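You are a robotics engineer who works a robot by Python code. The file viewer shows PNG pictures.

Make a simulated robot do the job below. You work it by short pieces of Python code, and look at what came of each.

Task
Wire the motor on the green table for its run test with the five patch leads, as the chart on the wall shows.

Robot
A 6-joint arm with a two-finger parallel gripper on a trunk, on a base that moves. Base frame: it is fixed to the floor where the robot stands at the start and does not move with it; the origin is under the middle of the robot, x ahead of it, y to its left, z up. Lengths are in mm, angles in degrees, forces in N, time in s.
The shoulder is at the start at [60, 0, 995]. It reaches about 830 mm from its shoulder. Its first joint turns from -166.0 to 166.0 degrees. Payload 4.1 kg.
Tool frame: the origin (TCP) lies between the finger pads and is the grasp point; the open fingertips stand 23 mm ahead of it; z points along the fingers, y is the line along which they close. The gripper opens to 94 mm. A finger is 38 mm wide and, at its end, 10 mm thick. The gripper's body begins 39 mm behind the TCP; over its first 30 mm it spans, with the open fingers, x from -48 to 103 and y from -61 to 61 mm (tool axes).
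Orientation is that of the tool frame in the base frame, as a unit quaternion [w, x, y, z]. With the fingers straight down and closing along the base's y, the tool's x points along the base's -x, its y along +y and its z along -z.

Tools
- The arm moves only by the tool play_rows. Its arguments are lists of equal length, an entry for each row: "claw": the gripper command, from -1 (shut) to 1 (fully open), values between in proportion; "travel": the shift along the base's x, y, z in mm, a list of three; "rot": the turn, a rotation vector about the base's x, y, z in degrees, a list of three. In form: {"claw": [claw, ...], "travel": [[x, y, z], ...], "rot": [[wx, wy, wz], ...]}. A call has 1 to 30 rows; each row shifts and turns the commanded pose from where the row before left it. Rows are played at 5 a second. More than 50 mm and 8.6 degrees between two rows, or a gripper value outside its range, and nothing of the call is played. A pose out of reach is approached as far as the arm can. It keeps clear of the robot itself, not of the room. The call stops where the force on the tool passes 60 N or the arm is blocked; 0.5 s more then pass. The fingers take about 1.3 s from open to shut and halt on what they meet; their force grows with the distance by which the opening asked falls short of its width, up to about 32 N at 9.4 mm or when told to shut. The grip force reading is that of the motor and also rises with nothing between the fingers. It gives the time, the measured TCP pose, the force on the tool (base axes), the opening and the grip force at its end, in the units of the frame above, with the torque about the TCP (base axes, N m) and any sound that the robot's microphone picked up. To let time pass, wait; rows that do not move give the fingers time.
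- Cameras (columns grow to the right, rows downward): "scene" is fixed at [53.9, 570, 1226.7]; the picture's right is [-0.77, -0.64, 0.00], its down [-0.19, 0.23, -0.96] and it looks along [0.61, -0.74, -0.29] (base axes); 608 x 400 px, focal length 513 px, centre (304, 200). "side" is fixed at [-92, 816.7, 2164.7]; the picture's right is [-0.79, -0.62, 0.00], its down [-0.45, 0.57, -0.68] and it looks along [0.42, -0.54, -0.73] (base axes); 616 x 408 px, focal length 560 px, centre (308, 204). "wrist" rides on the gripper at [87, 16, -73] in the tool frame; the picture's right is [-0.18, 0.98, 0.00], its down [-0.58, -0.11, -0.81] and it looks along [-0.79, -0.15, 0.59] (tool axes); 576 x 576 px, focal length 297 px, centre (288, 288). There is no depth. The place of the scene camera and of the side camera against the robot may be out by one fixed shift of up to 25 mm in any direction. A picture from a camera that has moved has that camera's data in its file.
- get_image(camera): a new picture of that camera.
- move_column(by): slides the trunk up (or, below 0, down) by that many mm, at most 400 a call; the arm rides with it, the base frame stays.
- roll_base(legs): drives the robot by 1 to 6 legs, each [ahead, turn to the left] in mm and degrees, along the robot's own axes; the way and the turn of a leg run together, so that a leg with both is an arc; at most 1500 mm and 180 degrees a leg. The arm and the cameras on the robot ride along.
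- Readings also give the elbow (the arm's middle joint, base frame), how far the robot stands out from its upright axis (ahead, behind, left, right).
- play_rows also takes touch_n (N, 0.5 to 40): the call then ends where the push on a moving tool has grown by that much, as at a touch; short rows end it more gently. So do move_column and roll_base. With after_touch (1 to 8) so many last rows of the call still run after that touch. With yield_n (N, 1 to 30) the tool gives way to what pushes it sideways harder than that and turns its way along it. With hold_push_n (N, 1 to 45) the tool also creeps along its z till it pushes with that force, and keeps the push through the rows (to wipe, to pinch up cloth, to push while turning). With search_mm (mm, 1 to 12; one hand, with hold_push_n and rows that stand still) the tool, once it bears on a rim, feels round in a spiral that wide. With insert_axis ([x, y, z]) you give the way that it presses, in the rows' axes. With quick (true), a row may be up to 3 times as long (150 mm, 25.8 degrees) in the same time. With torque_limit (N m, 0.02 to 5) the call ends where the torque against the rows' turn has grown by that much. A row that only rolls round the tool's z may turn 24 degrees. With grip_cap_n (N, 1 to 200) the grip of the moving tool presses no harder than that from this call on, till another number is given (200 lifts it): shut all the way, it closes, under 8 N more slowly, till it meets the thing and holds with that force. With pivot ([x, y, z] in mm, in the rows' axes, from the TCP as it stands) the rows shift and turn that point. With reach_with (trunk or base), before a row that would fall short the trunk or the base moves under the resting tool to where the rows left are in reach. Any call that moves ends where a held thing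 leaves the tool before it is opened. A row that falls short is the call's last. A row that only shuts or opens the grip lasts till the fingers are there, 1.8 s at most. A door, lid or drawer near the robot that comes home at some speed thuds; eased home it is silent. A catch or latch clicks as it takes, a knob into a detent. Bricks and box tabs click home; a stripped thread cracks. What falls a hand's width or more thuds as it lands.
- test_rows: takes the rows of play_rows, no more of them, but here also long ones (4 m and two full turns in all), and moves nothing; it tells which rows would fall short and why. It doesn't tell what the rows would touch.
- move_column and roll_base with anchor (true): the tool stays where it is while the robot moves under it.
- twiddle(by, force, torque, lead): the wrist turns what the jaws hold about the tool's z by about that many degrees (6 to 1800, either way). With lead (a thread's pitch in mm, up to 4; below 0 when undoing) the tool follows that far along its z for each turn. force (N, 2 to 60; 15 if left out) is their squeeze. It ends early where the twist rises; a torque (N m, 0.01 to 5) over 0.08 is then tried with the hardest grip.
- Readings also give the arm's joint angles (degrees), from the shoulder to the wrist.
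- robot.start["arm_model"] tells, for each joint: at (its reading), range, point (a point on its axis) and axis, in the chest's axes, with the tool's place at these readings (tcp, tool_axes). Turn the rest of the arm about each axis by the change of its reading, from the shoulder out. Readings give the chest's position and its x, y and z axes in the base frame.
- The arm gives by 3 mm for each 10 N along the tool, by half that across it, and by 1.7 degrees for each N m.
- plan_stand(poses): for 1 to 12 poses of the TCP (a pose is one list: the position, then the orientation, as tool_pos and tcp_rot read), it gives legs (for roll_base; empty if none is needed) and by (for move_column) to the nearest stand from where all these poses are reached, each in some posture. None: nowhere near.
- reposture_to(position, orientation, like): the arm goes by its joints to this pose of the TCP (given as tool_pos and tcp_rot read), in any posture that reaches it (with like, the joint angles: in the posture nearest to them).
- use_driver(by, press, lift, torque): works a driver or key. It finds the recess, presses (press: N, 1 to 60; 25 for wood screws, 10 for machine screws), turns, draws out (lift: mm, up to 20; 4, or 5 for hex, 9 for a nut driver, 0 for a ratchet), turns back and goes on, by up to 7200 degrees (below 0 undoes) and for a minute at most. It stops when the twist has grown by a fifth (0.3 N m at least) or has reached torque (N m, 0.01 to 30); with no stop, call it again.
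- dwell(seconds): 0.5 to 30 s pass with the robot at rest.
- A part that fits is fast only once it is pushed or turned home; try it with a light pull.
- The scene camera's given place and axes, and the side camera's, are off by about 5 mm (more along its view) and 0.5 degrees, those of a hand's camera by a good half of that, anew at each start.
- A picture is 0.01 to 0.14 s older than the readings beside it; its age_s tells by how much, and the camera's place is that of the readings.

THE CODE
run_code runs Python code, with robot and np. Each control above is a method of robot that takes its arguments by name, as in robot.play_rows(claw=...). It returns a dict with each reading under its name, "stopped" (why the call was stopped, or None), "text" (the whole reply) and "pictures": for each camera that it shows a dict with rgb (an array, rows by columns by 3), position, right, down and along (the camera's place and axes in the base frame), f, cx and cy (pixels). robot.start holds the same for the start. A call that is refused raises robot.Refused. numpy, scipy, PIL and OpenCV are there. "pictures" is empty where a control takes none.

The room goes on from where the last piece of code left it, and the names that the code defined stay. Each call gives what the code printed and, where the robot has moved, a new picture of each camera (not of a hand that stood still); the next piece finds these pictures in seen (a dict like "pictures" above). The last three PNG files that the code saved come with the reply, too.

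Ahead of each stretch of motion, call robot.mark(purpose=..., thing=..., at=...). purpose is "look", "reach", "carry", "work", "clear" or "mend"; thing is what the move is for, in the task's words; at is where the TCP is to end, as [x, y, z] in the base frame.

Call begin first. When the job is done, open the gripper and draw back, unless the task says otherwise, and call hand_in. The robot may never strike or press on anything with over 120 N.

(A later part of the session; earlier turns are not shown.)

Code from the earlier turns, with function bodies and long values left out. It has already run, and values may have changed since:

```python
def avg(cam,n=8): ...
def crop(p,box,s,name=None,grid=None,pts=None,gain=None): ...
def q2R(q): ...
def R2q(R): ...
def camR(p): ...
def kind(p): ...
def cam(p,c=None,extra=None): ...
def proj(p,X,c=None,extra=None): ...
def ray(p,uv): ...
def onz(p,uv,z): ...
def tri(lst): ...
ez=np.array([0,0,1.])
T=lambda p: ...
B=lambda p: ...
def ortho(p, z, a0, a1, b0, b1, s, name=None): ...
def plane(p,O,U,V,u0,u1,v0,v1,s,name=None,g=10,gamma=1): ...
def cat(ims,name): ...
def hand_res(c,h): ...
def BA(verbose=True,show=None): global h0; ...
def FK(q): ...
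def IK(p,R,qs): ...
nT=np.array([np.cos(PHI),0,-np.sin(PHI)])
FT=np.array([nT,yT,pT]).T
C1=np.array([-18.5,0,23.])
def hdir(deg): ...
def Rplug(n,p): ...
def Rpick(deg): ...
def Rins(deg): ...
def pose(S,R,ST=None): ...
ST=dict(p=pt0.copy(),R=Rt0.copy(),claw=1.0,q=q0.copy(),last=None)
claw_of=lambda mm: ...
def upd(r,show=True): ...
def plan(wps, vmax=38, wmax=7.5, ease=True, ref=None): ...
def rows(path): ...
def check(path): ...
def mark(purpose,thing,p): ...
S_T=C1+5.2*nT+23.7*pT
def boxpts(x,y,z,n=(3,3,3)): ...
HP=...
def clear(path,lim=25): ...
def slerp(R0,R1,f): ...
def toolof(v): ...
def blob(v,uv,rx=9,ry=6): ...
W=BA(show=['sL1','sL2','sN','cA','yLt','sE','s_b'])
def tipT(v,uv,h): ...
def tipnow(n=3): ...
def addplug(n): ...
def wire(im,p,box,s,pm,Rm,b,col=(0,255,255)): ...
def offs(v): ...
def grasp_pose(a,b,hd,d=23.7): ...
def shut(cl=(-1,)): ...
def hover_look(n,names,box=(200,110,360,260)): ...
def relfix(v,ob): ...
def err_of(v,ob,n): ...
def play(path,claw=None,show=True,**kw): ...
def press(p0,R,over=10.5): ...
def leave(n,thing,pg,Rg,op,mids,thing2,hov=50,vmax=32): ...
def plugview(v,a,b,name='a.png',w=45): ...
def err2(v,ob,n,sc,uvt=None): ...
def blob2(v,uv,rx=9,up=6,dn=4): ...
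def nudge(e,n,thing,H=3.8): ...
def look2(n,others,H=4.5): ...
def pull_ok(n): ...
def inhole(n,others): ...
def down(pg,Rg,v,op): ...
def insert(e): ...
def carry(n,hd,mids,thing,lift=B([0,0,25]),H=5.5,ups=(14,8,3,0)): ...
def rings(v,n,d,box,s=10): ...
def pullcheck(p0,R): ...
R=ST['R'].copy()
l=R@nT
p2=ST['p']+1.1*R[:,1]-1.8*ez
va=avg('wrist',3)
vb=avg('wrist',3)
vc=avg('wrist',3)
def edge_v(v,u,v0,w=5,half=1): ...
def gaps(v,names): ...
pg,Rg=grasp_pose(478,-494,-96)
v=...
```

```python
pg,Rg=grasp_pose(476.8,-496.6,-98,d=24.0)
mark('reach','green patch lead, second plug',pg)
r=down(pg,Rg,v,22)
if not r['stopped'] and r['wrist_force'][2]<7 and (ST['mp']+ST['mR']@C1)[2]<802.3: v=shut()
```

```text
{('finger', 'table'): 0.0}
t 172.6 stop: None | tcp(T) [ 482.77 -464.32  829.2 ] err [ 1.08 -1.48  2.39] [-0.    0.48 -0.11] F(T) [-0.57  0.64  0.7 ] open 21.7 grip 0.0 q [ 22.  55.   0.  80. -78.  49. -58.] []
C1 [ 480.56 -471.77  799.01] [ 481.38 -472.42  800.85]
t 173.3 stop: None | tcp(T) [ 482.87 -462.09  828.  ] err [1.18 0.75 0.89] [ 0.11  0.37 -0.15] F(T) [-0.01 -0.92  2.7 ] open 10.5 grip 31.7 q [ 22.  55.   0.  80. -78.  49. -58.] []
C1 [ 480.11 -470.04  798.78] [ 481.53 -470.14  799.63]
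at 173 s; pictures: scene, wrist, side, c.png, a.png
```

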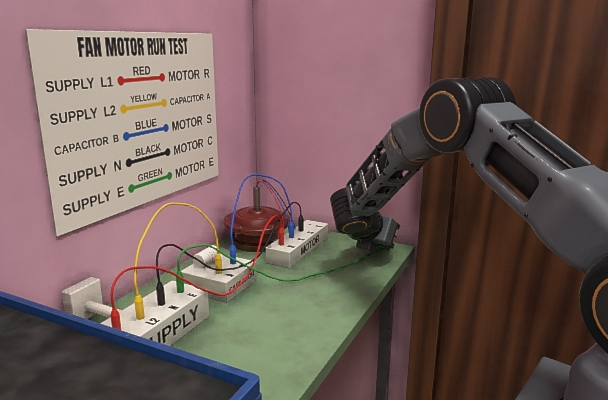

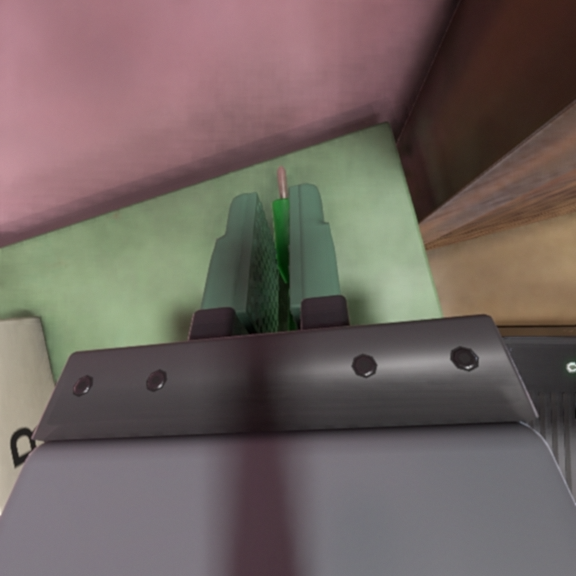

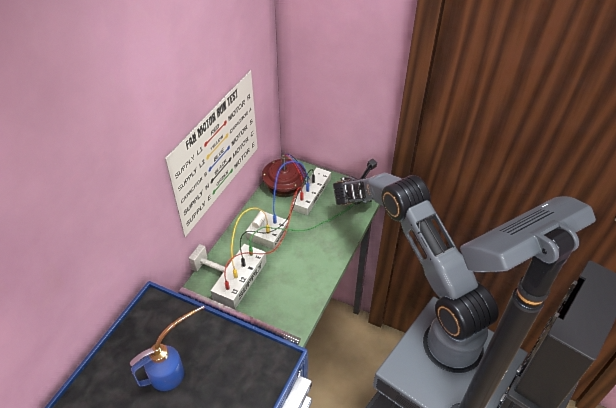

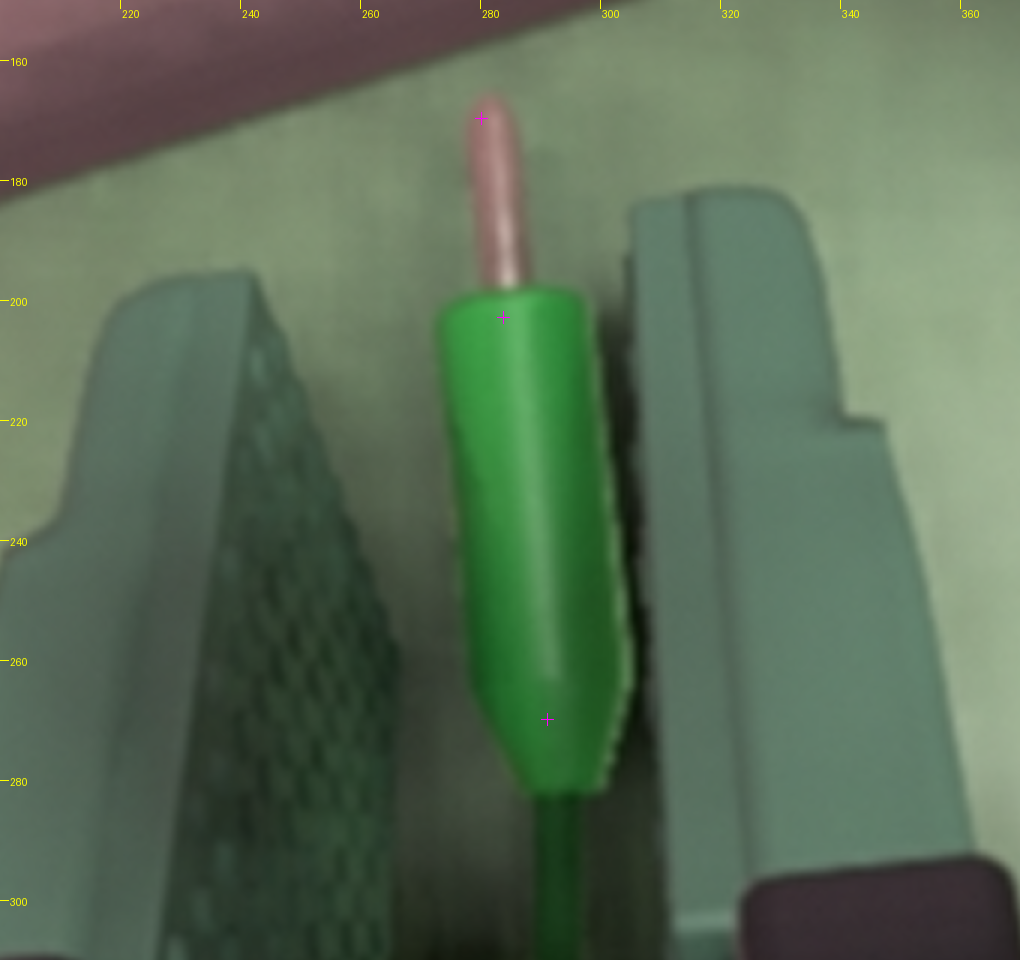

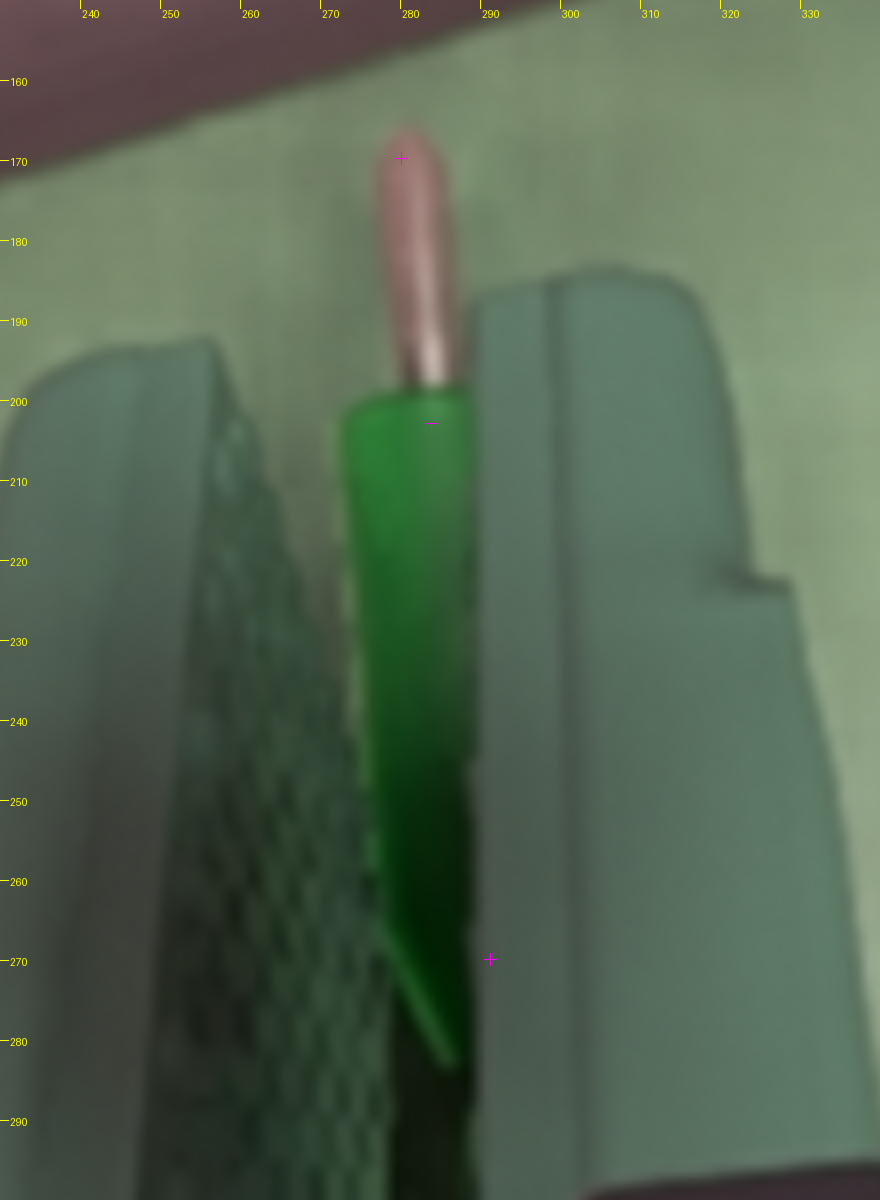

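```python
tip=tipT(v,(280.8,166.2),5.2); print((tip-C1)@FT)
mids=[((552,-428,870),.5),((622,-440,878),.97)]; lift=B([10,30,24])
Ri=Rins(166); R0=ST['R'].copy(); S0=ST['p']+R0@S_T
tp=plan([pose(S0+lift,R0)]+[pose(B(m),slerp(R0,Ri,f)) for m,f in mids]+[pose(W['mE']+15*ez,Ri,tip)],vmax=27,wmax=7.6,ref=S_T)
allp=np.vstack([T(p+np.vstack(list(HP.values()))@R.T) for p,R in tp]); print('min b',allp[:,1].min(),'min a',allp[:,0].min())
if allp[:,1].min()>-503 and allp[:,0].min()>420:
    r=carry('mE',166,mids,'green patch lead to MOTOR E',lift=lift,H=5,ups=(10,5,2,0))
    v,sc,ob=look2('mE',[]); e=err2(v,ob,'mE',sc)
    crop(v,(150,20,576,330),4,'b.png',grid=20)
```

```text
[ 5.2   0.42 40.25]
min b -490.4336950036861 min a 428.086102231205
23 rows; max dq [2. 5. 0. 7. 8. 2. 3.] min|q5| 40 end [ 28.  62.   0.  47.  23.  41. -40.]
{('finger', 'table'): 7.5}
t 178.4 stop: None | tcp(T) [ 630.31 -443.62  888.3 ] err [ 1.07 -0.46  0.21] [0.43 0.34 0.52] F(T) [-0.22 -0.05 -0.5 ] open 10.3 grip 32.0 q [ 28.  62.   0.  46.  23.  42. -40.] []
shift [-0.64  0.2  -0.19] 0.0 socket - tip [-0.1  -0.69 -4.21] res [ 0.04 -0.04  0.06 -0.41  0.25  0.  ]
at 178 s; pictures: scene, wrist, side, a.png, b.png
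```

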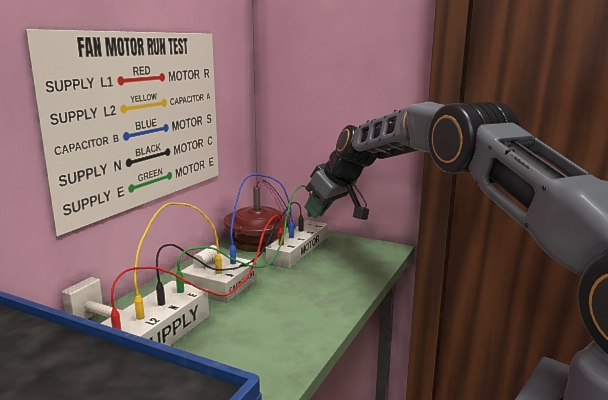

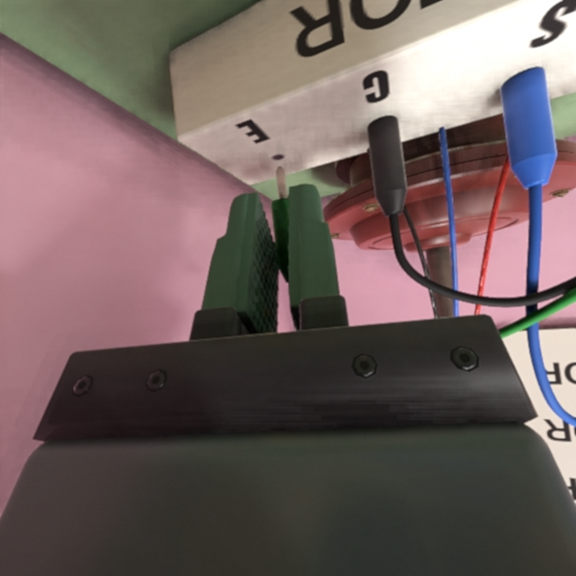

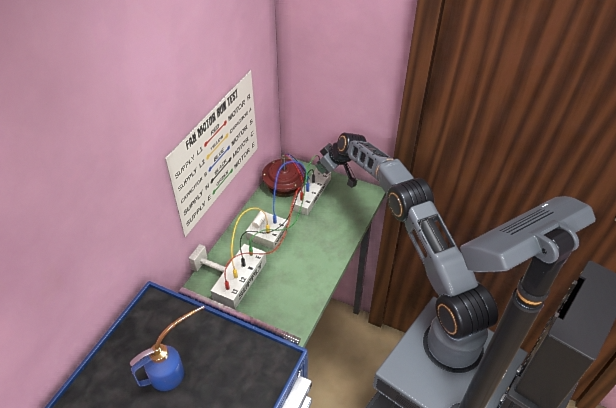

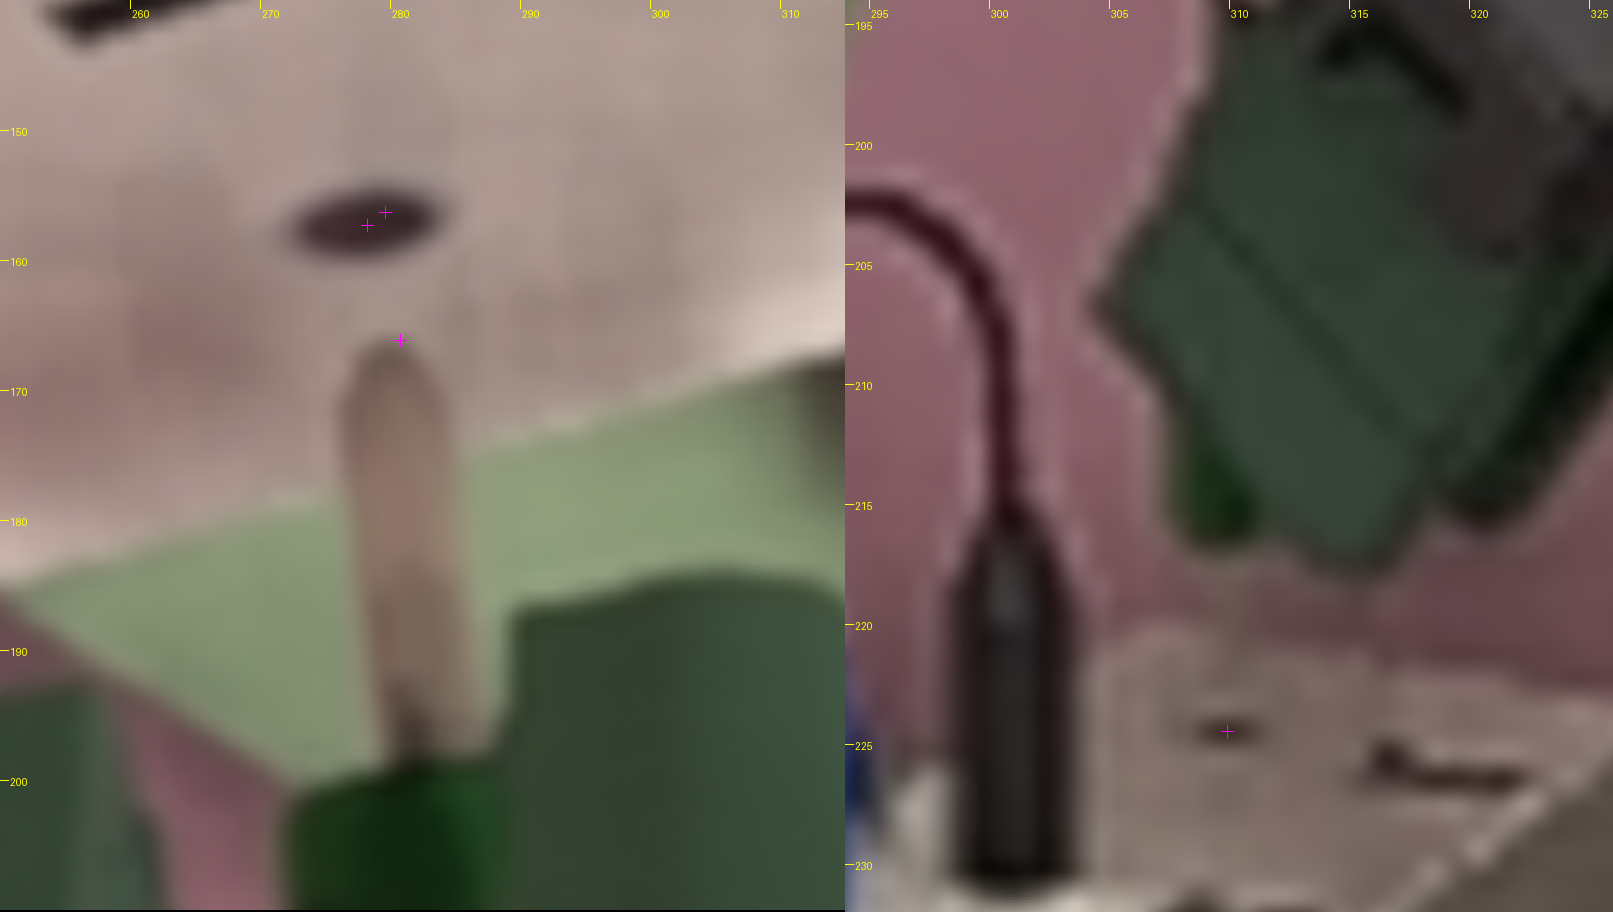

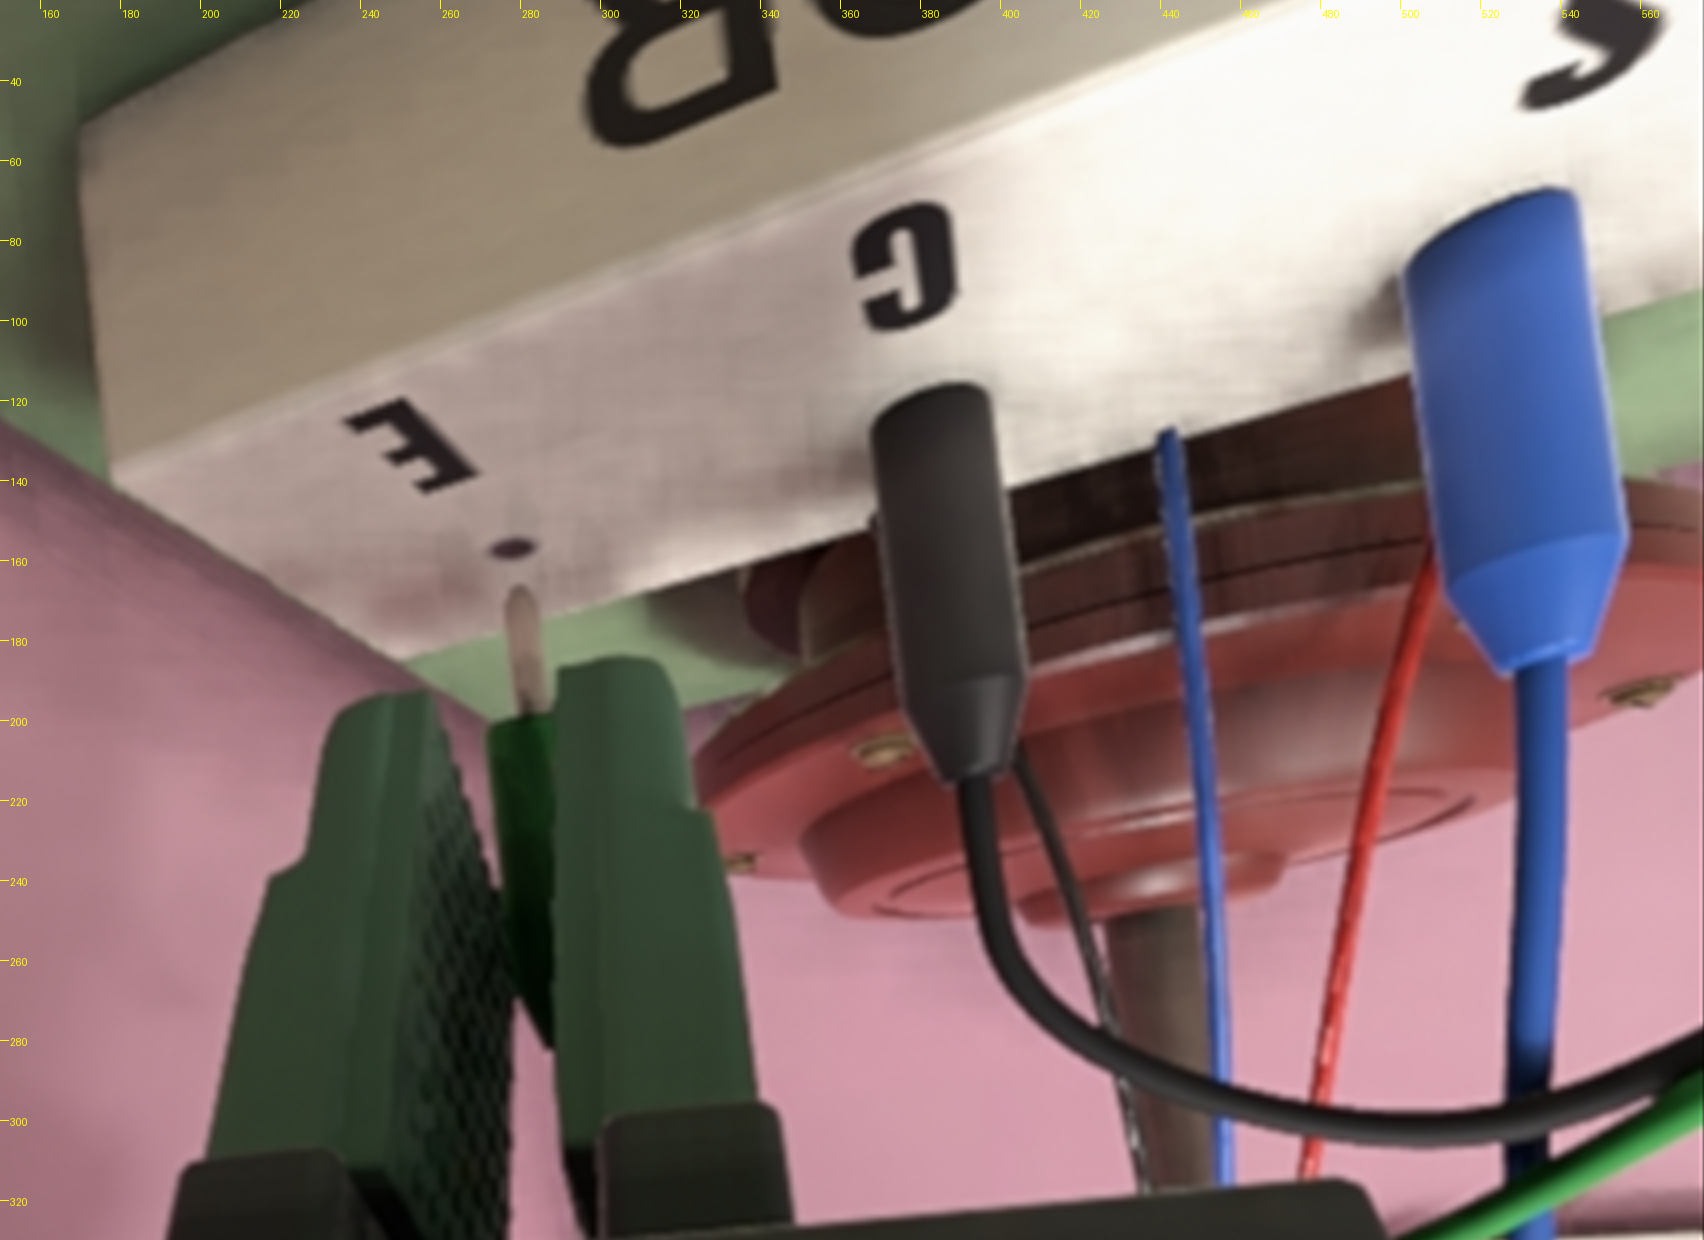

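```python
tip=tipT(v,(279.9,166.0),5.2)
e=err2(v,ob,'mE',sc,(309.85,222.7))
mark('work','green patch lead into MOTOR E',ST['p']+e-15*ez)
ok,p0,R0=insert(e)
if ok: print(pull_ok('mE'))
else:
    v=avg('wrist',4); crop(v,(255,150,305,210),16,'a.png',grid=10)
v=avg('wrist',5); print(gaps(v,['mE','mC','mS'])); crop(v,(220,100,576,300),4,'c.png',grid=20)
```

```text
shift [-0.75  0.24 -0.13] 0.06253257045341862 socket - tip [-0.17 -0.24 -3.97] res [ 0.02 -0.07 -0.07 -0.39  0.31  0.1   0.19  0.3 ]
t 179.7 stop: None | tcp(T) [ 627.81 -442.44  877.  ] err [-0.82  0.86  0.88] [ 0.31 -0.39  0.49] F(T) [1.37 0.61 3.3 ] open 10.3 grip 31.9 q [ 28.  63.   0.  48.  25.  40. -42.] []
t 181.1 stop: None | tcp(T) [ 628.78 -442.66  868.5 ] err [ 1.12  0.39 10.38] [ 0.13 -1.11  0.67] F(T) [ 1.88  0.6  13.9 ] open 10.3 grip 31.8 q [ 28.  63.   0.  49.  26.  38. -44.] [('heard', 'snap')]
snap True tip z 818.8351446193732 820.3221629769217
t 182.0 stop: None | tcp(T) [ 628.81 -442.97  868.4 ] err [ 0.19  0.32 -0.92] [0.39 0.08 0.63] F(T) [ 1.96  0.06 -3.  ] open 10.3 grip 32.0 q [ 28.  64.   0.  48.  25.  40. -42.] []
pull -3.0 tip z 819.0843496339111 819.7306594215754
True
{'mE': 0.53, 'mC': 0.99, 'mS': 0.79}
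at 182 s; pictures: scene, wrist, side, b.png, c.png
```

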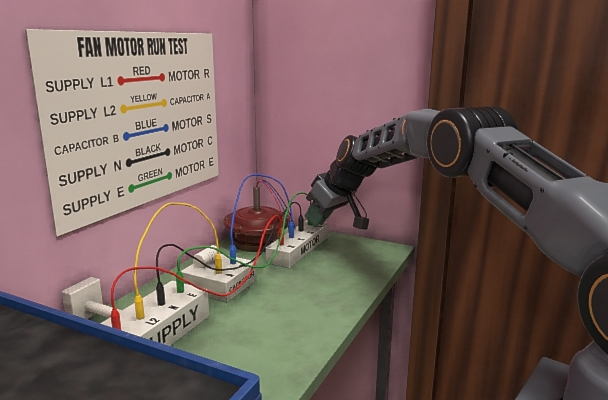

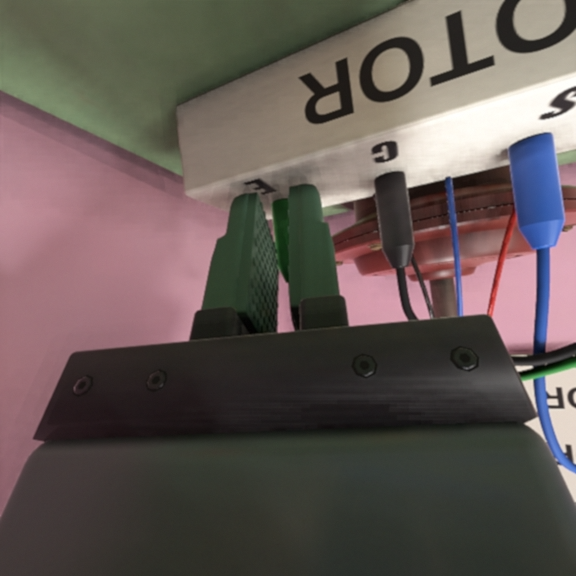

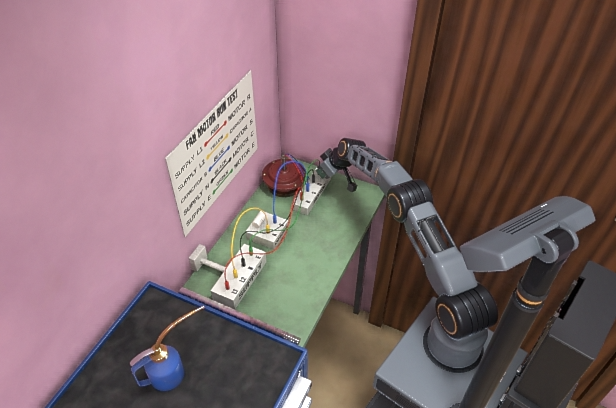

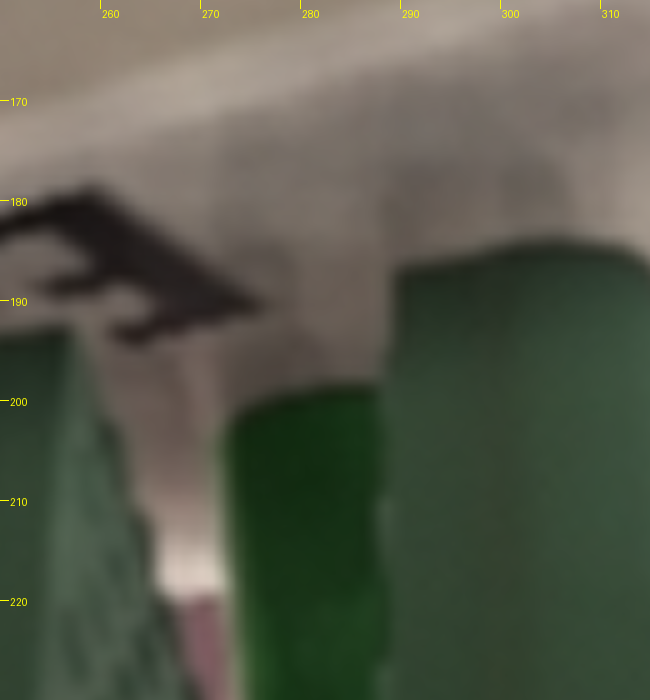

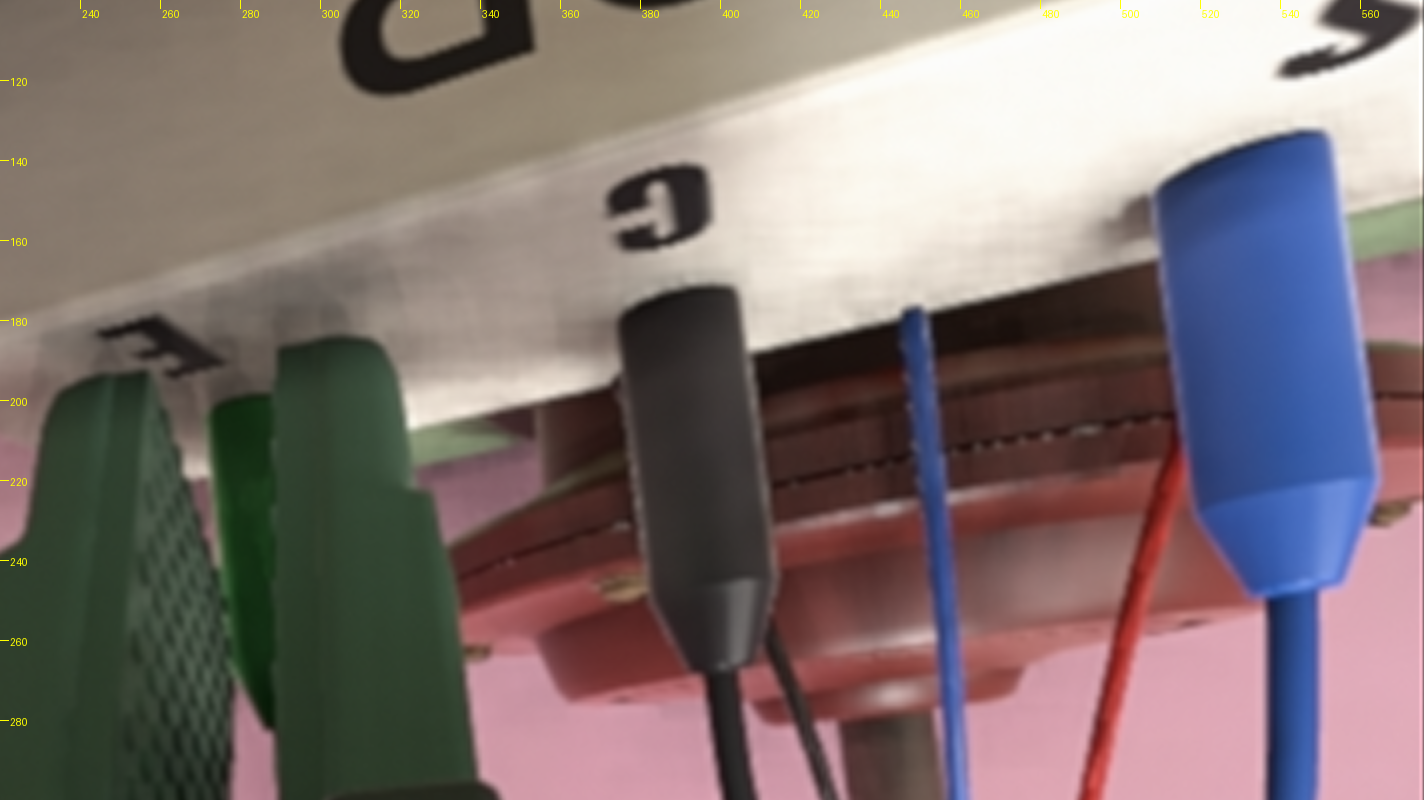

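```python
addplug('mE'); R=ST['R'].copy(); l=R@nT; pn=ST['p'].copy()
pe=B([490,-300,975]); Re=Rins(168)
path=plan([(pn+35*l+28*ez,R),(pe,Re)],vmax=32); check(path); clear(path,15)
mark('clear','green patch lead, second plug',pe)
play([(pn,R)],claw_of(26))
n=len(path); r=play(path,[claw_of(26)]*3+[1.0]*(n-3))
v=avg('wrist',6); sc=avg('scene',6); sd=avg('side',6)
crop(v,(100,40,576,330),3,'a.png'); crop(sc,(80,150,350,360),6,'b.png'); crop(sd,(200,140,350,315),7,'c.png')
print(gaps(v,['mE','mC','mS','mR','cB','cA']))
```

```text
9 rows; max dq [1. 7. 0. 9. 2. 2. 3.] min|q5| 27 end [ 26.  17.   0. 107.  34.  27. -53.]
{('finger', 'plug_mE'): 2.5}
t 183.0 stop: None | tcp(T) [ 626.82 -444.98  870.7 ] err [-1.81 -1.68  1.38] [0.39 0.08 0.63] F(T) [-0.35  0.28  0.5 ] open 25.8 grip 0.1 q [ 28.  63.   0.  48.  25.  40. -42.] []
t 185.3 stop: None | tcp(T) [ 489.48 -299.67  976.2 ] err [-0.52  0.33  1.2 ] [ 0.38 -0.27  0.19] F(T) [-0.1   0.02  0.4 ] open 94.1 grip 0.1 q [ 26.  17.   0. 107.  35.  28. -55.] []
{'mE': 0.57, 'mC': 1.13, 'mS': 0.81, 'mR': 0.97, 'cB': 0.56, 'cA': 1.17}
at 185 s; pictures: scene, wrist, side, a.png, b.png, c.png
```

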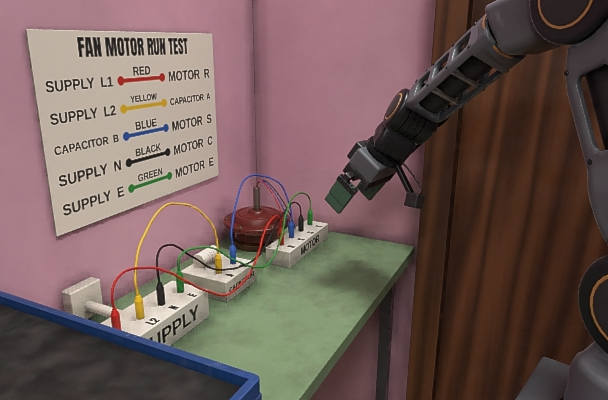

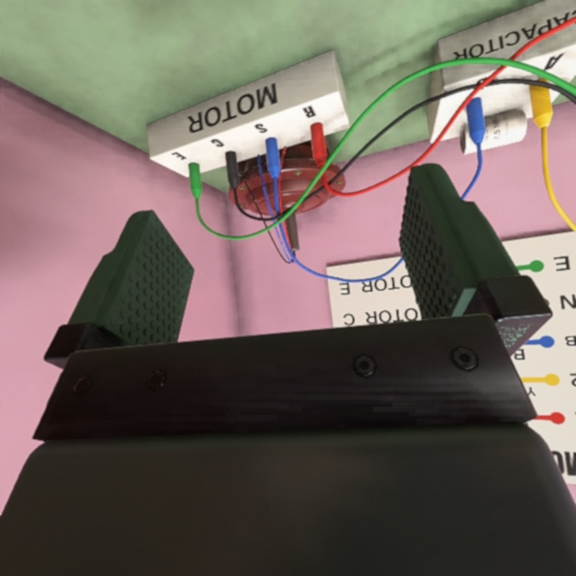

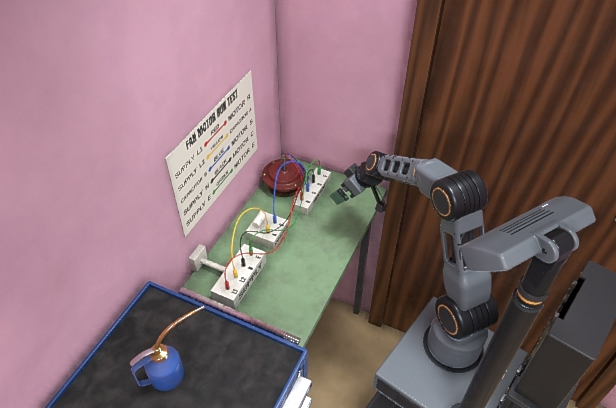

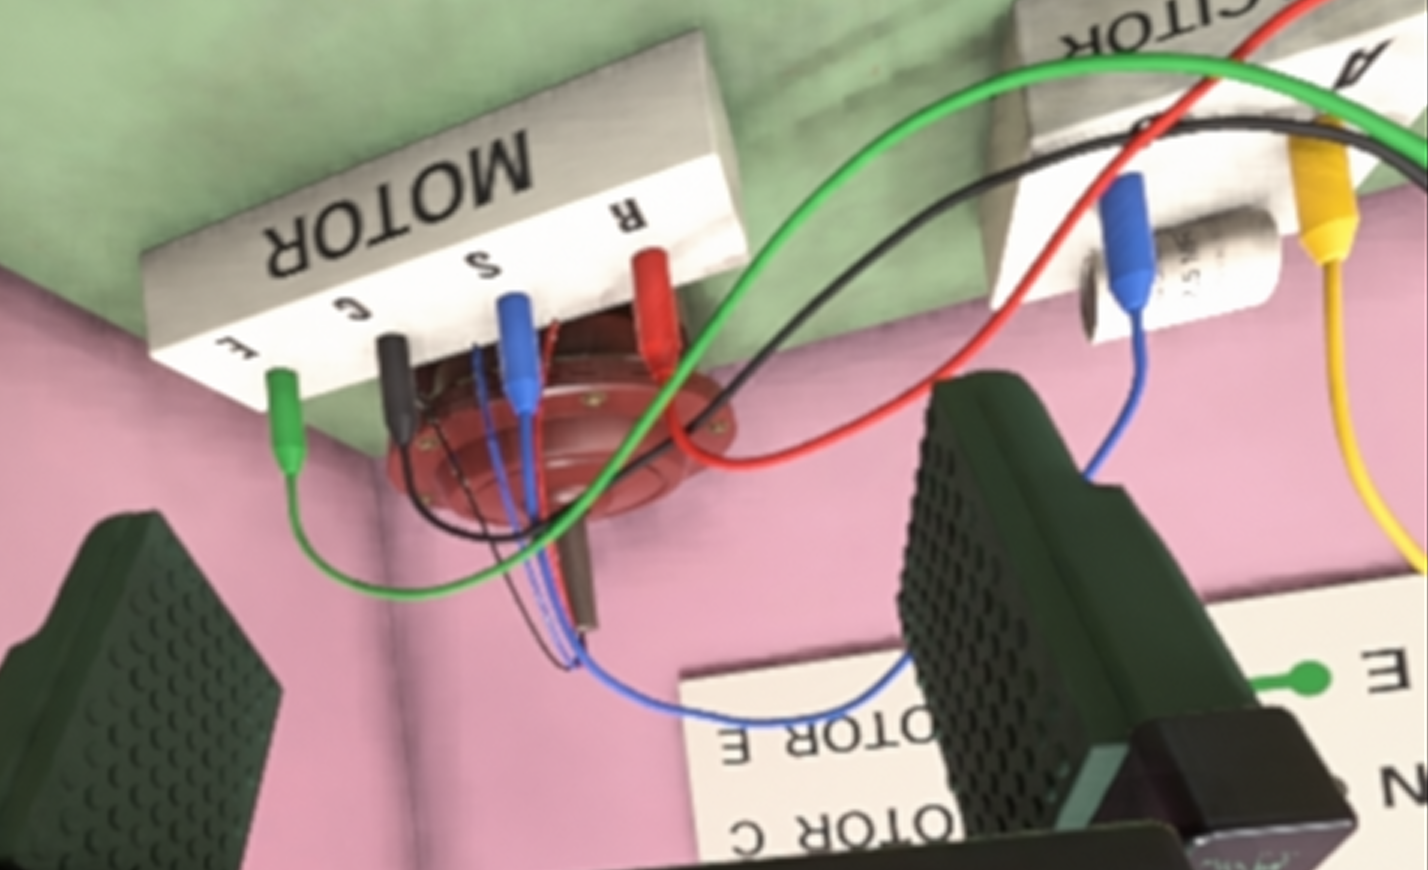

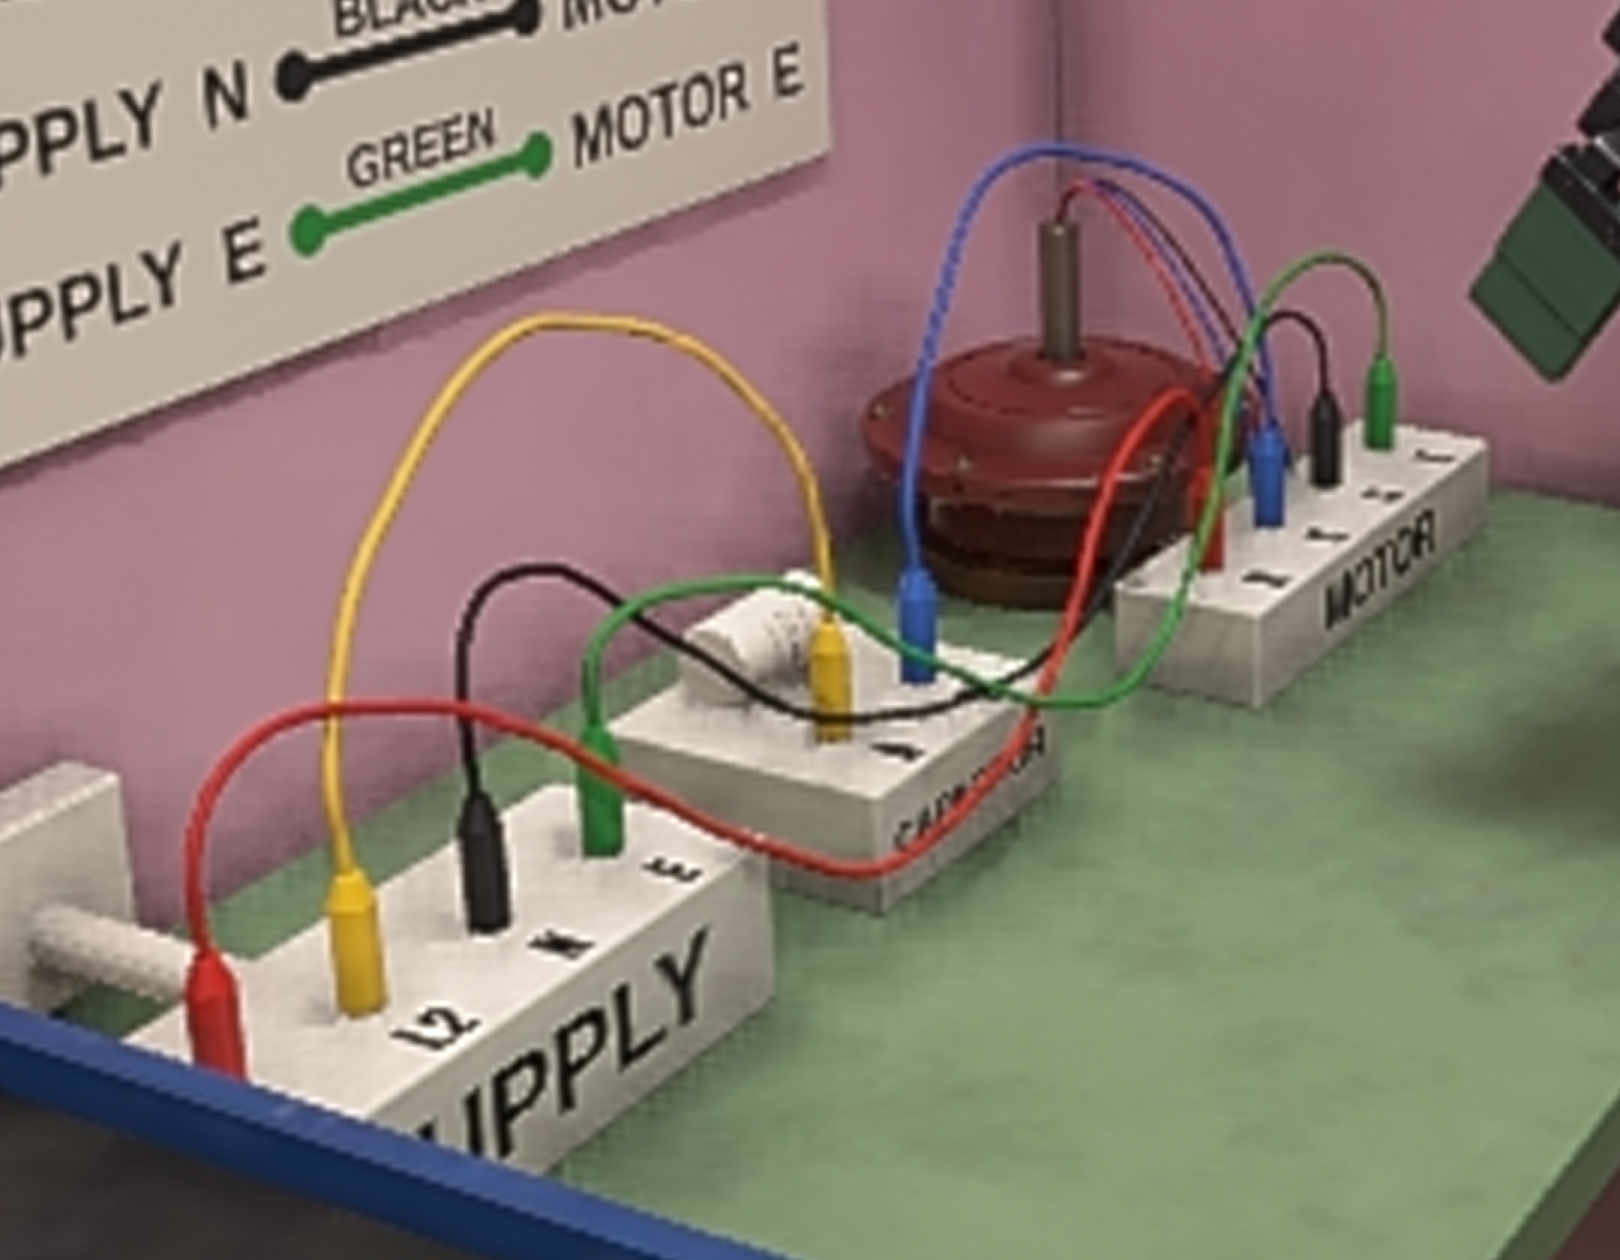

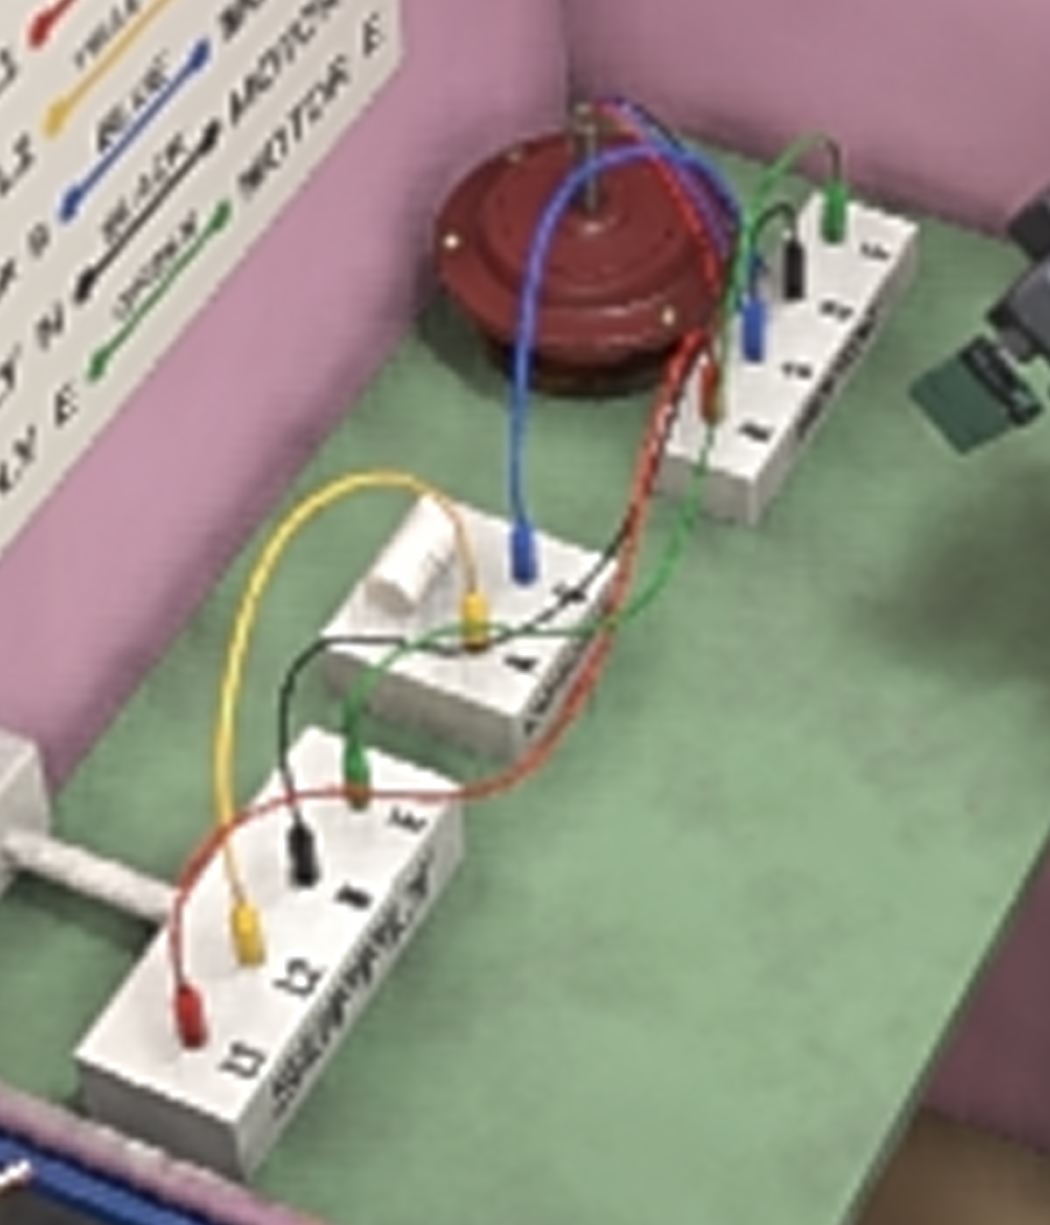

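Request:
hand_in()

```text
Handed in.
```

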